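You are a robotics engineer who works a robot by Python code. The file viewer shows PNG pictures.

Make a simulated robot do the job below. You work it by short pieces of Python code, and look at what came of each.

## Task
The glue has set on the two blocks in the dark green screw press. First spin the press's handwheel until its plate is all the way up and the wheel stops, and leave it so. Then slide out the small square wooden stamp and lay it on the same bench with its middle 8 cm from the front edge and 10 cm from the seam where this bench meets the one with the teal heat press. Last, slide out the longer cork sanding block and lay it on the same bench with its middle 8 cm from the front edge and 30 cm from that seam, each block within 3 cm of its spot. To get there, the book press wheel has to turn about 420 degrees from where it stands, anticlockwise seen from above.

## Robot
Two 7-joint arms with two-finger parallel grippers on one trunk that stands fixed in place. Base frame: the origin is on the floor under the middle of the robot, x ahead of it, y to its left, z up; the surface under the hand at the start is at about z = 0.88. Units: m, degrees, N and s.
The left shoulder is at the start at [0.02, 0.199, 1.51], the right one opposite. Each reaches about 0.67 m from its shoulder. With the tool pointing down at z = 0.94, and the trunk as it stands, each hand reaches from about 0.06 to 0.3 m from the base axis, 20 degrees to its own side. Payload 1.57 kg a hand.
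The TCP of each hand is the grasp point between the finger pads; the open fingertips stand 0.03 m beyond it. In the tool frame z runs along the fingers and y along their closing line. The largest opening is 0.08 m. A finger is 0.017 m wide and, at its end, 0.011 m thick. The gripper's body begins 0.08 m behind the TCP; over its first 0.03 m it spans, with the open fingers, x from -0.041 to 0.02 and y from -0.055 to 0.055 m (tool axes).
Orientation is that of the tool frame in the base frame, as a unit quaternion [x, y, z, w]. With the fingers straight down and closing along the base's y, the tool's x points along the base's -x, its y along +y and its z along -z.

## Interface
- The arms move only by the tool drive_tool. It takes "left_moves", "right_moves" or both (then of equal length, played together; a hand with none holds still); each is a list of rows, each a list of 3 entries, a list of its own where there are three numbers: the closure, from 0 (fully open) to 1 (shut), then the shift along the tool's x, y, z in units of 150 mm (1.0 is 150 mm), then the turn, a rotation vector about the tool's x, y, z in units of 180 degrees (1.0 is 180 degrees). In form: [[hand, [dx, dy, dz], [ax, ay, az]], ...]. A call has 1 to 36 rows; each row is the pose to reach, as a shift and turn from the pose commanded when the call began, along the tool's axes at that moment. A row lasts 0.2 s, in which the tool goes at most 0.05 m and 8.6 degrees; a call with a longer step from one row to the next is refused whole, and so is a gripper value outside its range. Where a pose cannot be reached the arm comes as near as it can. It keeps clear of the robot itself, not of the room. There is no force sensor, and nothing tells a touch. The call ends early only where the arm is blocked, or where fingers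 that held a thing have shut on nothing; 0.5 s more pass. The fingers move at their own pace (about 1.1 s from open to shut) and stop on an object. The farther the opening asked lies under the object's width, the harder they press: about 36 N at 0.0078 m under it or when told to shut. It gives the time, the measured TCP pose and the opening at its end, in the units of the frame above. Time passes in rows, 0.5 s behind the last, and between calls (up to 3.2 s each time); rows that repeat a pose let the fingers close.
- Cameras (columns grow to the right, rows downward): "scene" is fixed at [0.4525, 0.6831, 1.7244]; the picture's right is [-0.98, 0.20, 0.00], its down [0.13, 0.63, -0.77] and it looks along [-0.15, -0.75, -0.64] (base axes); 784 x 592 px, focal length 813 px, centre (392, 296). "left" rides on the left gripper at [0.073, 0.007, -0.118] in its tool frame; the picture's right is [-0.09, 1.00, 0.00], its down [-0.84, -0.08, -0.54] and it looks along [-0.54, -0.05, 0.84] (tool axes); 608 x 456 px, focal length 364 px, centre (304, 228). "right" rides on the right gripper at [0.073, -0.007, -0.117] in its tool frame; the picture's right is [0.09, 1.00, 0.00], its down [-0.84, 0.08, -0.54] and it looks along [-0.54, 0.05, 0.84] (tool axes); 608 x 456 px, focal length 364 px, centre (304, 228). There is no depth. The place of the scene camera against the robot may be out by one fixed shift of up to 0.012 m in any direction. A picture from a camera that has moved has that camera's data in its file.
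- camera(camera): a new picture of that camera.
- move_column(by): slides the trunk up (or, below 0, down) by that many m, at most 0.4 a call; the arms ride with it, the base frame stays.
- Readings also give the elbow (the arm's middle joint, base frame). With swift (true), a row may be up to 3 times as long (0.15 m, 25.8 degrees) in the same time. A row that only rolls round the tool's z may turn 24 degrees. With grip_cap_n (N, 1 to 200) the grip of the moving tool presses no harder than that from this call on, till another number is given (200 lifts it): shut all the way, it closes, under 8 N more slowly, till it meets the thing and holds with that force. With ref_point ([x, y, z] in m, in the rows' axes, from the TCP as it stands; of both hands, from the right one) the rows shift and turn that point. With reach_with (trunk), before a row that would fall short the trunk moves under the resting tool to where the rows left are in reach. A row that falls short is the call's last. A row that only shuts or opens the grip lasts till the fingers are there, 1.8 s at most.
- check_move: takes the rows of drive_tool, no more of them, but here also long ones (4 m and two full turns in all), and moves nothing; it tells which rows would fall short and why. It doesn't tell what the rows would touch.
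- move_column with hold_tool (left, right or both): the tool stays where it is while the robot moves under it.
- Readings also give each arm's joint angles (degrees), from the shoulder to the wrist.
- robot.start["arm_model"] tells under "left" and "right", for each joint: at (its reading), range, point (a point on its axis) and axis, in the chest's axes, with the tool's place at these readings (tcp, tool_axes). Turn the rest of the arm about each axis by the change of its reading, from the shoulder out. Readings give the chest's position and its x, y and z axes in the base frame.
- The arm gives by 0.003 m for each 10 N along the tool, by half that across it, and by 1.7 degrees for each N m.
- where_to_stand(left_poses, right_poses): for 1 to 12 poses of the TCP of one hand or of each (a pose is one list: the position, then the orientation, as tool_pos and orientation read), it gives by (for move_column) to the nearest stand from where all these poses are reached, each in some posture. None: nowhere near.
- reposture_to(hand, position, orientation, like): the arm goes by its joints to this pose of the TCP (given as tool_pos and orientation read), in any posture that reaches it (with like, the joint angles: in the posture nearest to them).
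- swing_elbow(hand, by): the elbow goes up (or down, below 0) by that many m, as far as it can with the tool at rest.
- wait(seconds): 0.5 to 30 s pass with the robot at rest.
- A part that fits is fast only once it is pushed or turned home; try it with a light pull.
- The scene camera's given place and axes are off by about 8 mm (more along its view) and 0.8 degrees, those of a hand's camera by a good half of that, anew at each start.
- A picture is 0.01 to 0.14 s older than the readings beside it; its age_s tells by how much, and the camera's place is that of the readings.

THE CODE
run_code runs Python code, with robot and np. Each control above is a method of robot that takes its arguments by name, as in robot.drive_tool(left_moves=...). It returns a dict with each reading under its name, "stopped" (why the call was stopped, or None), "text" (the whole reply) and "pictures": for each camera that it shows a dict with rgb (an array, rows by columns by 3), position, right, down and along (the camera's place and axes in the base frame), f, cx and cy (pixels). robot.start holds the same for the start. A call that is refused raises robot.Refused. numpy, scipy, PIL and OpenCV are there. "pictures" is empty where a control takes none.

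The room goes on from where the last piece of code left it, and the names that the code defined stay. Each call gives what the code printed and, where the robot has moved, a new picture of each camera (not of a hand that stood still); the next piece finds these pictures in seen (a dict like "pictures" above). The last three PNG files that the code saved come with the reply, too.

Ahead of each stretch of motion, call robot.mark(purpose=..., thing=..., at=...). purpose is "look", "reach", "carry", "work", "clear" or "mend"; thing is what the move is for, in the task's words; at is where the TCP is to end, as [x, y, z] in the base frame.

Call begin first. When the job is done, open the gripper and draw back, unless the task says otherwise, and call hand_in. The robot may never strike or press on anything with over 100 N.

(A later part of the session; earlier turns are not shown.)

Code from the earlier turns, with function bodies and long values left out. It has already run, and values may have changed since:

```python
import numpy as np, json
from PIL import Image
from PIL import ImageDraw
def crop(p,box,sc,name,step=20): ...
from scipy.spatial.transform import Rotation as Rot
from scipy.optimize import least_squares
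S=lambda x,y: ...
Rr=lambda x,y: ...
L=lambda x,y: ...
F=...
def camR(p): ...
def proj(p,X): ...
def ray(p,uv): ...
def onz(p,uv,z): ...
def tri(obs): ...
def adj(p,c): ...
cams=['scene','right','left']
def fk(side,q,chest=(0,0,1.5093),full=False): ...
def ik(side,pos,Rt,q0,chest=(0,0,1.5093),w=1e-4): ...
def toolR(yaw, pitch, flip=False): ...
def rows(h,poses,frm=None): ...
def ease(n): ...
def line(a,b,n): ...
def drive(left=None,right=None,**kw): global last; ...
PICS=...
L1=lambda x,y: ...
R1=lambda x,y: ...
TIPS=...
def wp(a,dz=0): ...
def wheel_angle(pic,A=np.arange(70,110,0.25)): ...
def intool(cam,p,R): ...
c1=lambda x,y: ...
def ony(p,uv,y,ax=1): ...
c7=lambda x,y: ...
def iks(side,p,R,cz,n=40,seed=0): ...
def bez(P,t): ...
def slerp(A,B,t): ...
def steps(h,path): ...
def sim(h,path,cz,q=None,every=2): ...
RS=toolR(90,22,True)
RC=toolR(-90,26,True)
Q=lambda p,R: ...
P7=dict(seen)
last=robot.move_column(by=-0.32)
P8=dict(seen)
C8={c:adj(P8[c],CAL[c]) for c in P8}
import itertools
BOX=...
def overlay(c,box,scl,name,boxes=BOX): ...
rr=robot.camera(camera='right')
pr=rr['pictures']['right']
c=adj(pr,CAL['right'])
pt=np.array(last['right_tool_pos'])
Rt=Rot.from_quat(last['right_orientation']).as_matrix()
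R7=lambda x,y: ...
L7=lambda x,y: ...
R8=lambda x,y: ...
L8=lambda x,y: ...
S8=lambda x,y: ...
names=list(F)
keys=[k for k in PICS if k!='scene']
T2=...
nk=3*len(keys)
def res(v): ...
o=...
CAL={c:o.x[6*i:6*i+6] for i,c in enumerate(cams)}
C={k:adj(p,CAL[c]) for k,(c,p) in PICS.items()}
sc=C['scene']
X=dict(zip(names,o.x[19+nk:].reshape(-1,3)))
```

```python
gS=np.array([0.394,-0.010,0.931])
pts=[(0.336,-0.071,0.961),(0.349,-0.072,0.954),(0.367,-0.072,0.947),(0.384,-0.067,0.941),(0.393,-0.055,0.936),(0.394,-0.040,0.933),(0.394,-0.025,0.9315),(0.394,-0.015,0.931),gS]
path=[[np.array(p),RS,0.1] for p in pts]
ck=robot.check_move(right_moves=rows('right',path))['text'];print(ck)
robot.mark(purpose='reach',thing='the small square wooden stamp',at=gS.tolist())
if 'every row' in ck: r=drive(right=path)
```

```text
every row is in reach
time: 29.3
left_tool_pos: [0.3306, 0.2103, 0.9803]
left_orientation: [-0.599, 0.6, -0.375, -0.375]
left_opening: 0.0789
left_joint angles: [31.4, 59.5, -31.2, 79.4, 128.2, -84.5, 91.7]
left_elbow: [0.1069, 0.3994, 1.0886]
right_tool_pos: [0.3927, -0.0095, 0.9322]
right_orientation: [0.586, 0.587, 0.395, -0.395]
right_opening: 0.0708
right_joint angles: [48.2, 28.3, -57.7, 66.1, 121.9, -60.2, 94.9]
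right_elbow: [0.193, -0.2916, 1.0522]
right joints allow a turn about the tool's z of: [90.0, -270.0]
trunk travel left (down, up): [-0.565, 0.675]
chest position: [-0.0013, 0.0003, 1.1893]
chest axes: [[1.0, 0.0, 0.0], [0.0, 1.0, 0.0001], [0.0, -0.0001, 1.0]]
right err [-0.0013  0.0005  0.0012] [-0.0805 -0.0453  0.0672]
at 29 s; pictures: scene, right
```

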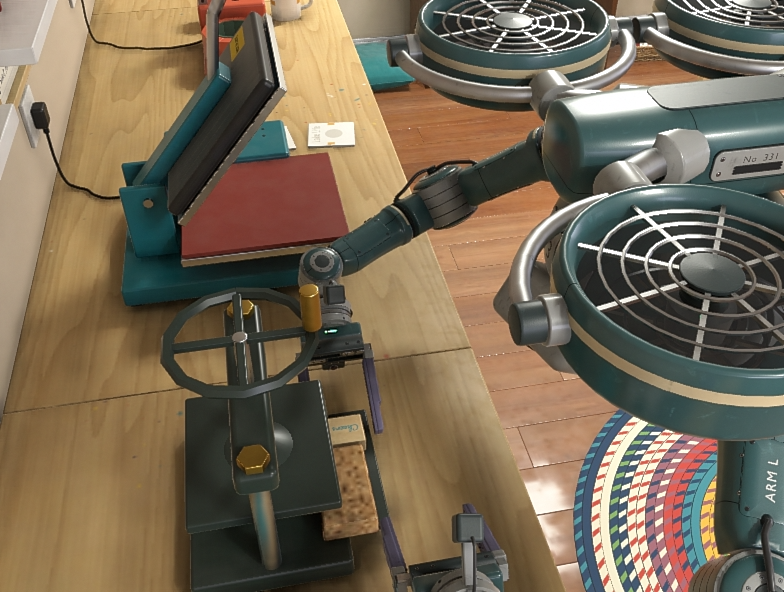

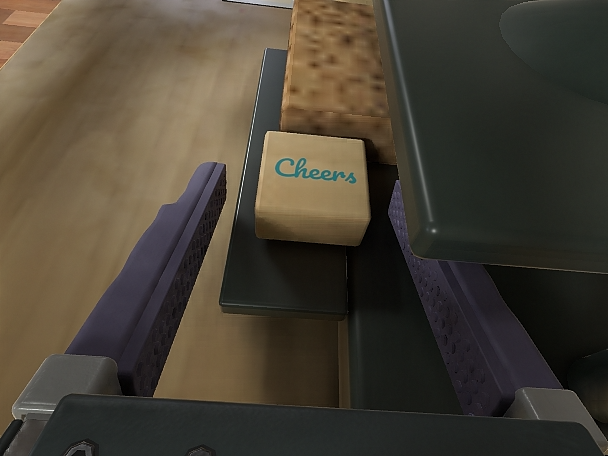

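```python
r=drive(right=[[gS,RS,1.0]],grip_cap_n=20)
for uv in ((394,176),(444,403)): print('edge L',onz(C['left7'],uv,0.88))
for uv in ((160,396),(218,160)): print('edge R',onz(C['right7'],uv,0.88))
for uv in ((90,165),(40,262)): print('edge R8',onz(C['right8'],uv,0.88))
for uv in ((505,157),(436,1)): print('edge L8',onz(C['left8'],uv,0.88))
print('seam',onz(C['left7'],(300,184),0.88),onz(sc,(471.5,348),0.88),onz(C['right1'],(333,1),0.88))
```

```text
time: 31.2
left_tool_pos: [0.3306, 0.2102, 0.9802]
left_orientation: [-0.599, 0.6, -0.375, -0.375]
left_opening: 0.0789
left_joint angles: [31.4, 59.5, -31.2, 79.4, 128.2, -84.5, 91.7]
left_elbow: [0.1069, 0.3994, 1.0886]
right_tool_pos: [0.3926, -0.0094, 0.9324]
right_orientation: [0.586, 0.587, 0.395, -0.395]
right_opening: 0.0432
right_joint angles: [48.2, 28.3, -57.7, 66.1, 121.9, -60.2, 94.9]
right_elbow: [0.193, -0.2916, 1.0522]
right joints allow a turn about the tool's z of: [90.0, -270.0]
trunk travel left (down, up): [-0.565, 0.675]
chest position: [-0.0013, 0.0003, 1.1893]
chest axes: [[1.0, 0.0, 0.0], [0.0, 1.0, 0.0], [0.0, 0.0, 1.0]]
right err [-0.0014  0.0006  0.0014] [-0.0805 -0.0453  0.0672]
edge L [ 0.1832 -0.1513  0.88  ]
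edge L [0.1832 0.2308 0.88  ]
edge R [ 0.1818 -0.0664  0.88  ]
edge R [0.1841 0.353  0.88  ]
edge R8 [0.1832 0.0237 0.88  ]
edge R8 [ 0.1832 -0.0528  0.88  ]
edge L8 [0.1834 0.0971 0.88  ]
edge L8 [ 0.1834 -0.1266  0.88  ]
seam [ 0.3584 -0.151   0.88  ] [ 0.1818 -0.1517  0.88  ] [ 0.2933 -0.1522  0.88  ]
at 31 s; pictures: scene, right
```

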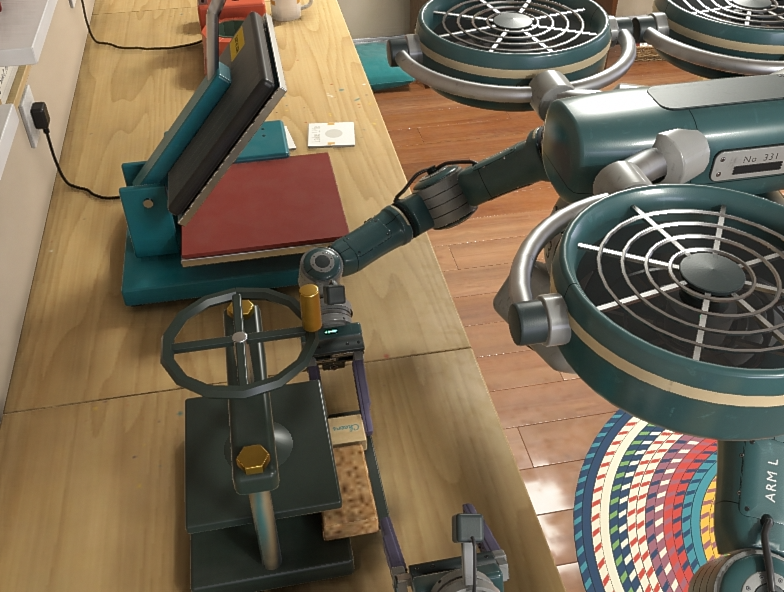

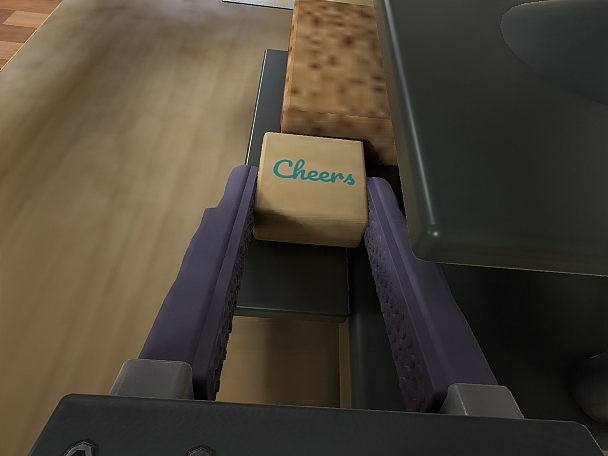

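```python
pS=np.array([0.264,-0.075,0.9015])
pts=[(0.388,-0.010,0.932),(0.375,-0.011,0.9325),(0.357,-0.013,0.933),(0.335,-0.019,0.933),(0.312,-0.032,0.932),(0.290,-0.049,0.927),(0.274,-0.065,0.920),(0.266,-0.073,0.912),(0.264,-0.075,0.9055),pS]
path=[[np.array(p),RS,1.0] for p in pts]
ck=robot.check_move(right_moves=rows('right',path))['text'];print(ck)
robot.mark(purpose='carry',thing='the small square wooden stamp',at=pS.tolist())
if 'every row' in ck: r=drive(right=path)
```

```text
every row is in reach
time: 33.6
left_tool_pos: [0.3305, 0.2102, 0.9802]
left_orientation: [0.6, -0.599, 0.375, 0.375]
left_opening: 0.0789
left_joint angles: [31.4, 59.5, -31.2, 79.5, 128.2, -84.5, 91.7]
left_elbow: [0.1067, 0.3972, 1.0893]
right_tool_pos: [0.2648, -0.0759, 0.9014]
right_orientation: [0.586, 0.587, 0.396, -0.395]
right_opening: 0.0432
right_joint angles: [23.4, 57.0, -54.9, 102.6, 127.9, -47.2, 87.7]
right_elbow: [0.0935, -0.387, 1.0606]
right joints allow a turn about the tool's z of: [110.0, -270.0]
trunk travel left (down, up): [-0.565, 0.675]
chest position: [-0.0014, 0.0003, 1.1892]
chest axes: [[1.0, 0.0, -0.0001], [0.0, 1.0, 0.0001], [0.0001, -0.0001, 1.0]]
right err [ 0.0008 -0.0009 -0.0001] [-0.0133 -0.1124  0.0219]
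at 34 s; pictures: scene, right
```

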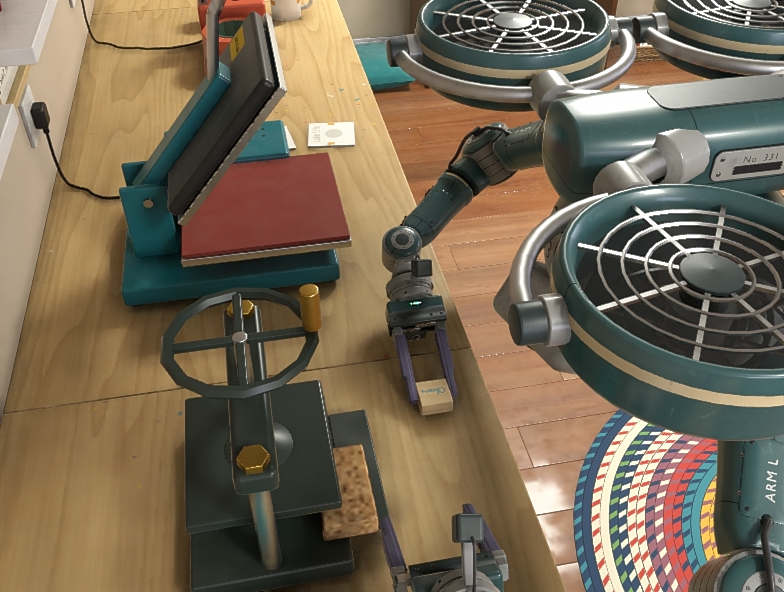

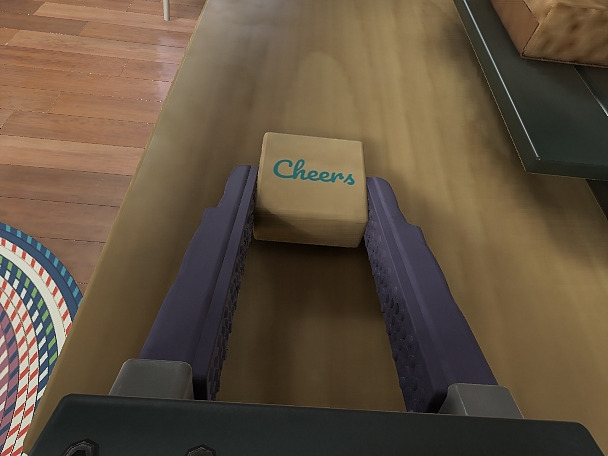

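```python
eR=np.array([0.264,-0.115,1.02])
robot.mark(purpose='clear',thing='the small square wooden stamp',at=eR.tolist())
r=drive(right=[[pS,RS,0.15]]+line([pS,RS,0.15],[eR,RS,0.0],6))
gC=np.array([0.409,0.131,0.933])
pts=[(0.337,0.209,0.978),(0.352,0.205,0.974),(0.372,0.200,0.968),(0.392,0.195,0.961),(0.406,0.188,0.954),(0.409,0.176,0.947),(0.409,0.160,0.940),(0.409,0.145,0.935),(0.409,0.135,0.9335),gC]
path=[[np.array(p),RC,0.0] for p in pts]
print([onz(C['left8'],L8(*uv),z) for uv,z in (((228,762),0.938),((316,864),0.91),((700,828),0.91),((728,365),0.91))])
ck=robot.check_move(left_moves=rows('left',path))['text'];print(ck)
robot.mark(purpose='reach',thing='the longer cork sanding block',at=gC.tolist())
if 'every row' in ck and not r['stopped']: r=drive(left=path)
```

```text
time: 35.8
left_tool_pos: [0.3298, 0.2099, 0.9812]
left_orientation: [0.6, -0.599, 0.375, 0.375]
left_opening: 0.0789
left_joint angles: [31.4, 59.5, -31.2, 79.4, 128.2, -84.5, 91.7]
left_elbow: [0.1067, 0.3972, 1.0893]
right_tool_pos: [0.2614, -0.1164, 1.0217]
right_orientation: [0.585, 0.589, 0.395, -0.395]
right_opening: 0.0802
right_joint angles: [29.7, 75.5, -44.3, 118.4, 138.8, -52.8, 99.7]
right_elbow: [0.0743, -0.4236, 1.1316]
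right joints allow a turn about the tool's z of: [80.0, -290.0]
trunk travel left (down, up): [-0.565, 0.675]
chest position: [-0.0013, 0.0003, 1.1892]
chest axes: [[1.0, 0.0, 0.0], [0.0, 1.0, -0.0001], [0.0, 0.0001, 1.0]]
right err [-0.0026 -0.0014  0.0017] [-0.1257 -0.1811  0.2685]
[array([0.4393, 0.1531, 0.938 ]), array([0.44  , 0.1528, 0.91  ]), array([0.3782, 0.1519, 0.91  ]), array([0.379 , 0.0429, 0.91  ])]
every row is in reach
time: 38.2
left_tool_pos: [0.4091, 0.1314, 0.9343]
left_orientation: [0.6, -0.599, 0.375, 0.375]
left_opening: 0.0789
left_joint angles: [48.4, 32.7, -39.6, 49.6, 113.6, -84.6, 86.5]
left_elbow: [0.1897, 0.3108, 1.0639]
right_tool_pos: [0.2615, -0.1161, 1.0215]
right_orientation: [0.585, 0.588, 0.395, -0.395]
right_opening: 0.0802
right_joint angles: [29.6, 75.4, -44.3, 118.2, 138.9, -52.8, 99.5]
right_elbow: [0.0743, -0.4236, 1.1316]
left joints allow a turn about the tool's z of: [260.0, -90.0]
trunk travel left (down, up): [-0.565, 0.675]
chest position: [-0.0013, 0.0003, 1.1892]
chest axes: [[1.0, 0.0, 0.0], [0.0, 1.0, 0.0], [0.0, 0.0, 1.0]]
left err [0.0001 0.0004 0.0013] [-0.0537  0.0429  0.0687]
at 38 s; pictures: scene, right, left
```

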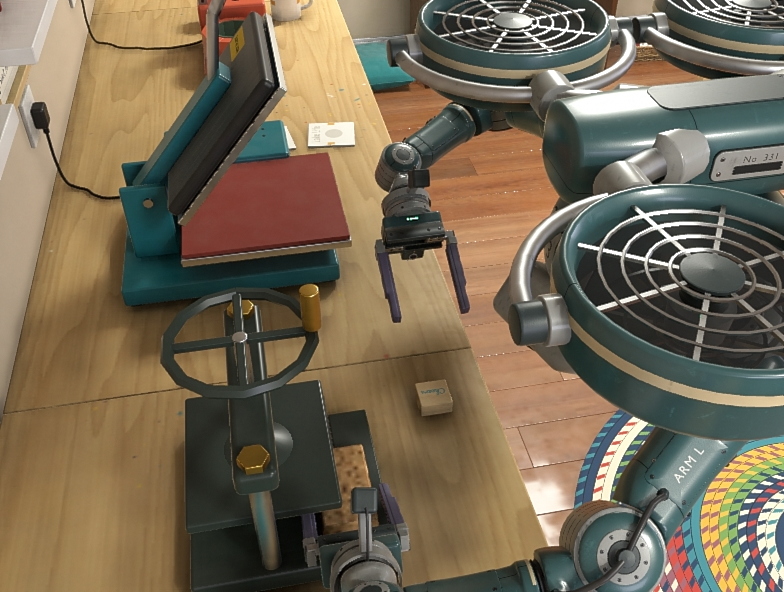

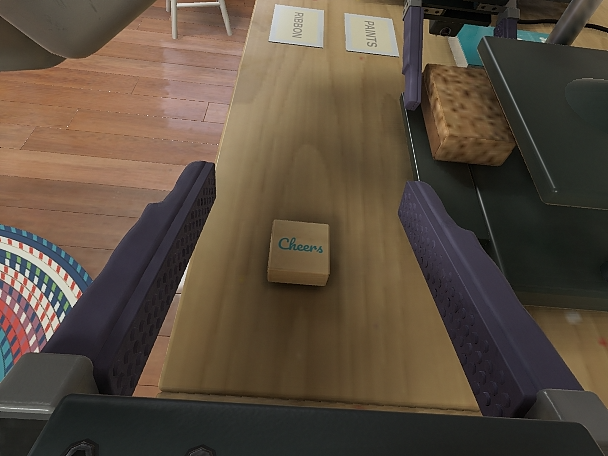

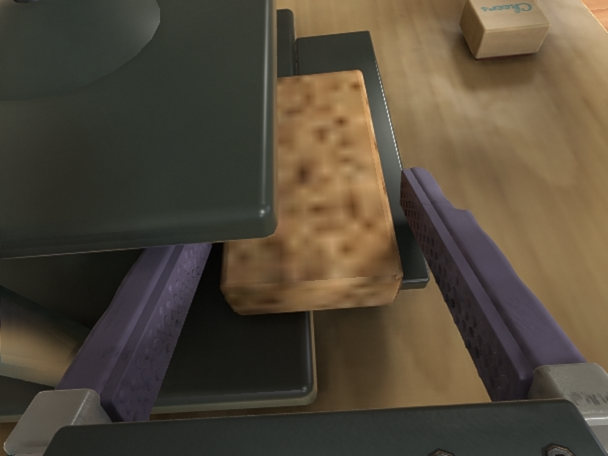

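```python
r=drive(left=[[gC,RC,1.0]],grip_cap_n=28)
pC=np.array([0.263,0.1815,0.9035])
pts=[(0.403,0.131,0.934),(0.390,0.131,0.9345),(0.370,0.132,0.935),(0.347,0.135,0.935),(0.324,0.143,0.935),(0.302,0.155,0.934),(0.283,0.168,0.928),(0.270,0.177,0.920),(0.264,0.181,0.912),(0.263,0.1815,0.9065),pC]
path=[[np.array(p),RC,1.0] for p in pts]
ck=robot.check_move(left_moves=rows('left',path))['text'];print(ck)
if 'every row' in ck and 0.055<r['left_opening']<0.066:
    robot.mark(purpose='carry',thing='the longer cork sanding block',at=pC.tolist())
    r=drive(left=path)
```

```text
time: 39.5
left_tool_pos: [0.4091, 0.1314, 0.9344]
left_orientation: [0.6, -0.599, 0.375, 0.375]
left_opening: 0.0612
left_joint angles: [48.4, 32.7, -39.6, 49.6, 113.6, -84.6, 86.5]
left_elbow: [0.1897, 0.3108, 1.0639]
right_tool_pos: [0.2615, -0.1161, 1.0214]
right_orientation: [0.585, 0.588, 0.395, -0.395]
right_opening: 0.0802
right_joint angles: [29.6, 75.4, -44.3, 118.2, 138.9, -52.8, 99.5]
right_elbow: [0.0743, -0.4236, 1.1316]
left joints allow a turn about the tool's z of: [260.0, -90.0]
trunk travel left (down, up): [-0.565, 0.675]
chest position: [-0.0013, 0.0003, 1.1892]
chest axes: [[1.0, 0.0, 0.0], [0.0, 1.0, 0.0], [0.0, 0.0, 1.0]]
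left err [0.0001 0.0004 0.0014] [-0.0537  0.0429  0.0687]
every row is in reach
time: 42.1
left_tool_pos: [0.2634, 0.1825, 0.9056]
left_orientation: [0.6, -0.599, 0.375, 0.374]
left_opening: 0.0612
left_joint angles: [6.6, 62.8, -27.9, 93.1, 128.5, -68.8, 81.2]
left_elbow: [0.0577, 0.408, 1.0725]
right_tool_pos: [0.2615, -0.1161, 1.0214]
right_orientation: [0.585, 0.588, 0.395, -0.395]
right_opening: 0.0802
right_joint angles: [29.5, 75.4, -44.3, 118.2, 138.9, -52.8, 99.5]
right_elbow: [0.0743, -0.4236, 1.1316]
left joints allow a turn about the tool's z of: [260.0, -100.0]
trunk travel left (down, up): [-0.565, 0.675]
chest position: [-0.0013, 0.0003, 1.1896]
chest axes: [[1.0, 0.0, 0.0], [0.0, 1.0, 0.0], [0.0, 0.0, 1.0]]
left err [0.0004 0.001  0.0021] [ 0.015  -0.0258  0.1117]
at 42 s; pictures: scene, left
```

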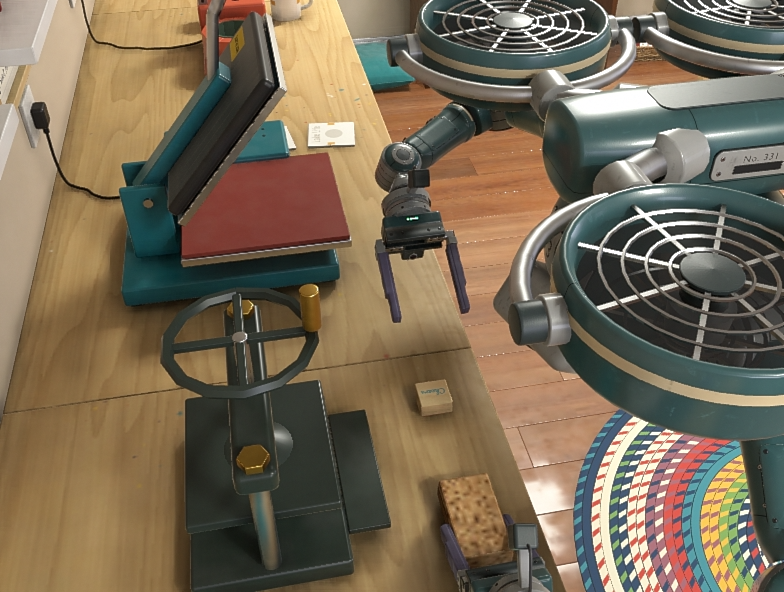

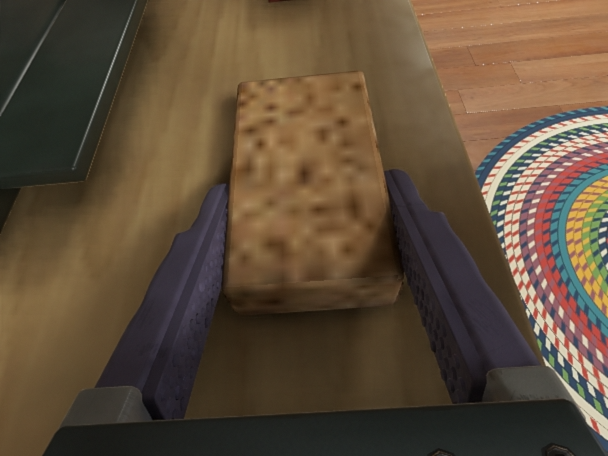

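```python
eL=np.array([0.263,0.225,1.02])
robot.mark(purpose='clear',thing='the longer cork sanding block',at=eL.tolist())
r=drive(left=[[pC,RC,0.0]]+line([pC,RC,0.0],[eL,RC,0.0],6))
```

```text
time: 44.7
left_tool_pos: [0.2626, 0.2266, 1.0197]
left_orientation: [0.6, -0.6, 0.374, 0.374]
left_opening: 0.0802
left_joint angles: [2.1, 83.7, -14.4, 100.9, 147.1, -74.0, 85.6]
left_elbow: [0.0472, 0.4346, 1.1576]
right_tool_pos: [0.2615, -0.1161, 1.0214]
right_orientation: [0.585, 0.588, 0.395, -0.395]
right_opening: 0.0802
right_joint angles: [29.5, 75.4, -44.3, 118.2, 138.9, -52.8, 99.5]
right_elbow: [0.0743, -0.4236, 1.1316]
left joints allow a turn about the tool's z of: [280.0, -90.0]
trunk travel left (down, up): [-0.565, 0.675]
chest position: [-0.0013, 0.0003, 1.1896]
chest axes: [[1.0, 0.0, 0.0], [0.0, 1.0, -0.0001], [0.0, 0.0001, 1.0]]
left err [-0.0004  0.0016 -0.0003] [0.1267 0.     0.    ]
at 45 s; pictures: scene, left
```

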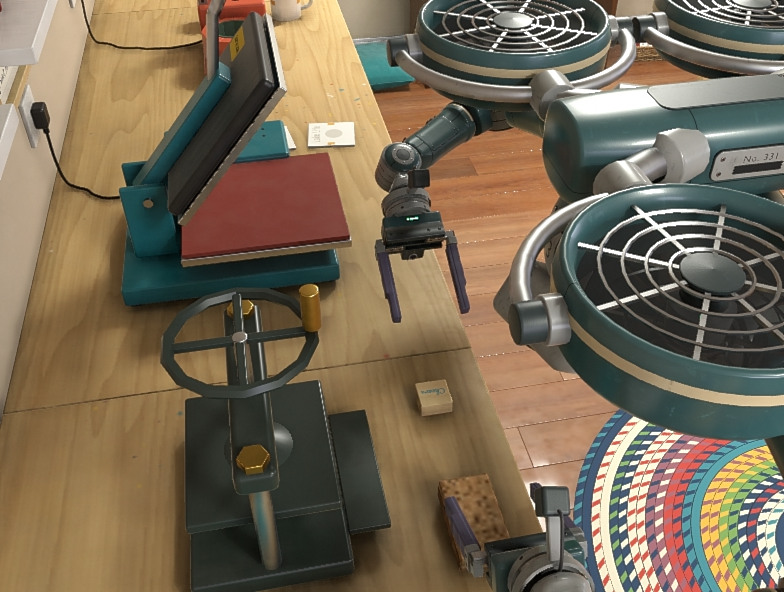

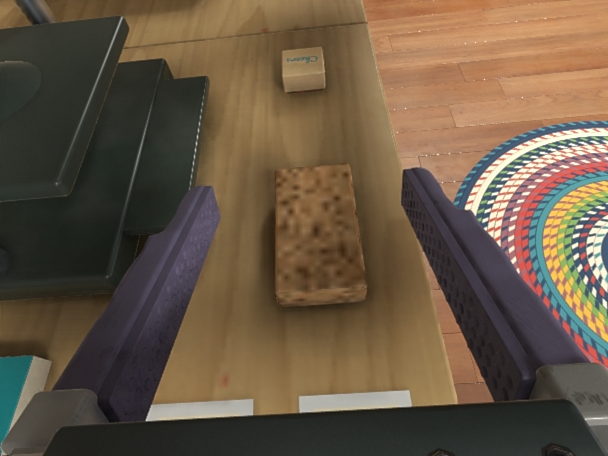

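```python
c=adj(seen['left'],CAL['left'])
st=np.mean([onz(c,uv,0.904) for uv in ((282,51),(322,47),(325,73),(282,77))],0)
ck=np.mean([onz(c,uv,0.91) for uv in ((276,169),(350,163),(366,285),(276,292))],0)
e=onz(c,(367,22),0.88); e2=onz(c,(430,290),0.88)
print(e,e2,'stamp',st[:2]-e[:2],'cork',ck[0]-e2[0],ck[1]-e[1],'wheel',wheel_angle(seen['scene']))
```

```text
[ 0.183  -0.1554  0.88  ] [0.1826 0.1964 0.88  ] stamp [0.0815 0.1019] cork 0.07884154029891988 0.3035946541080898 wheel 90.0
at 45 s; pictures: none, as the robot has not moved
```

Request:
hand_in()

```text
Handed in.
```

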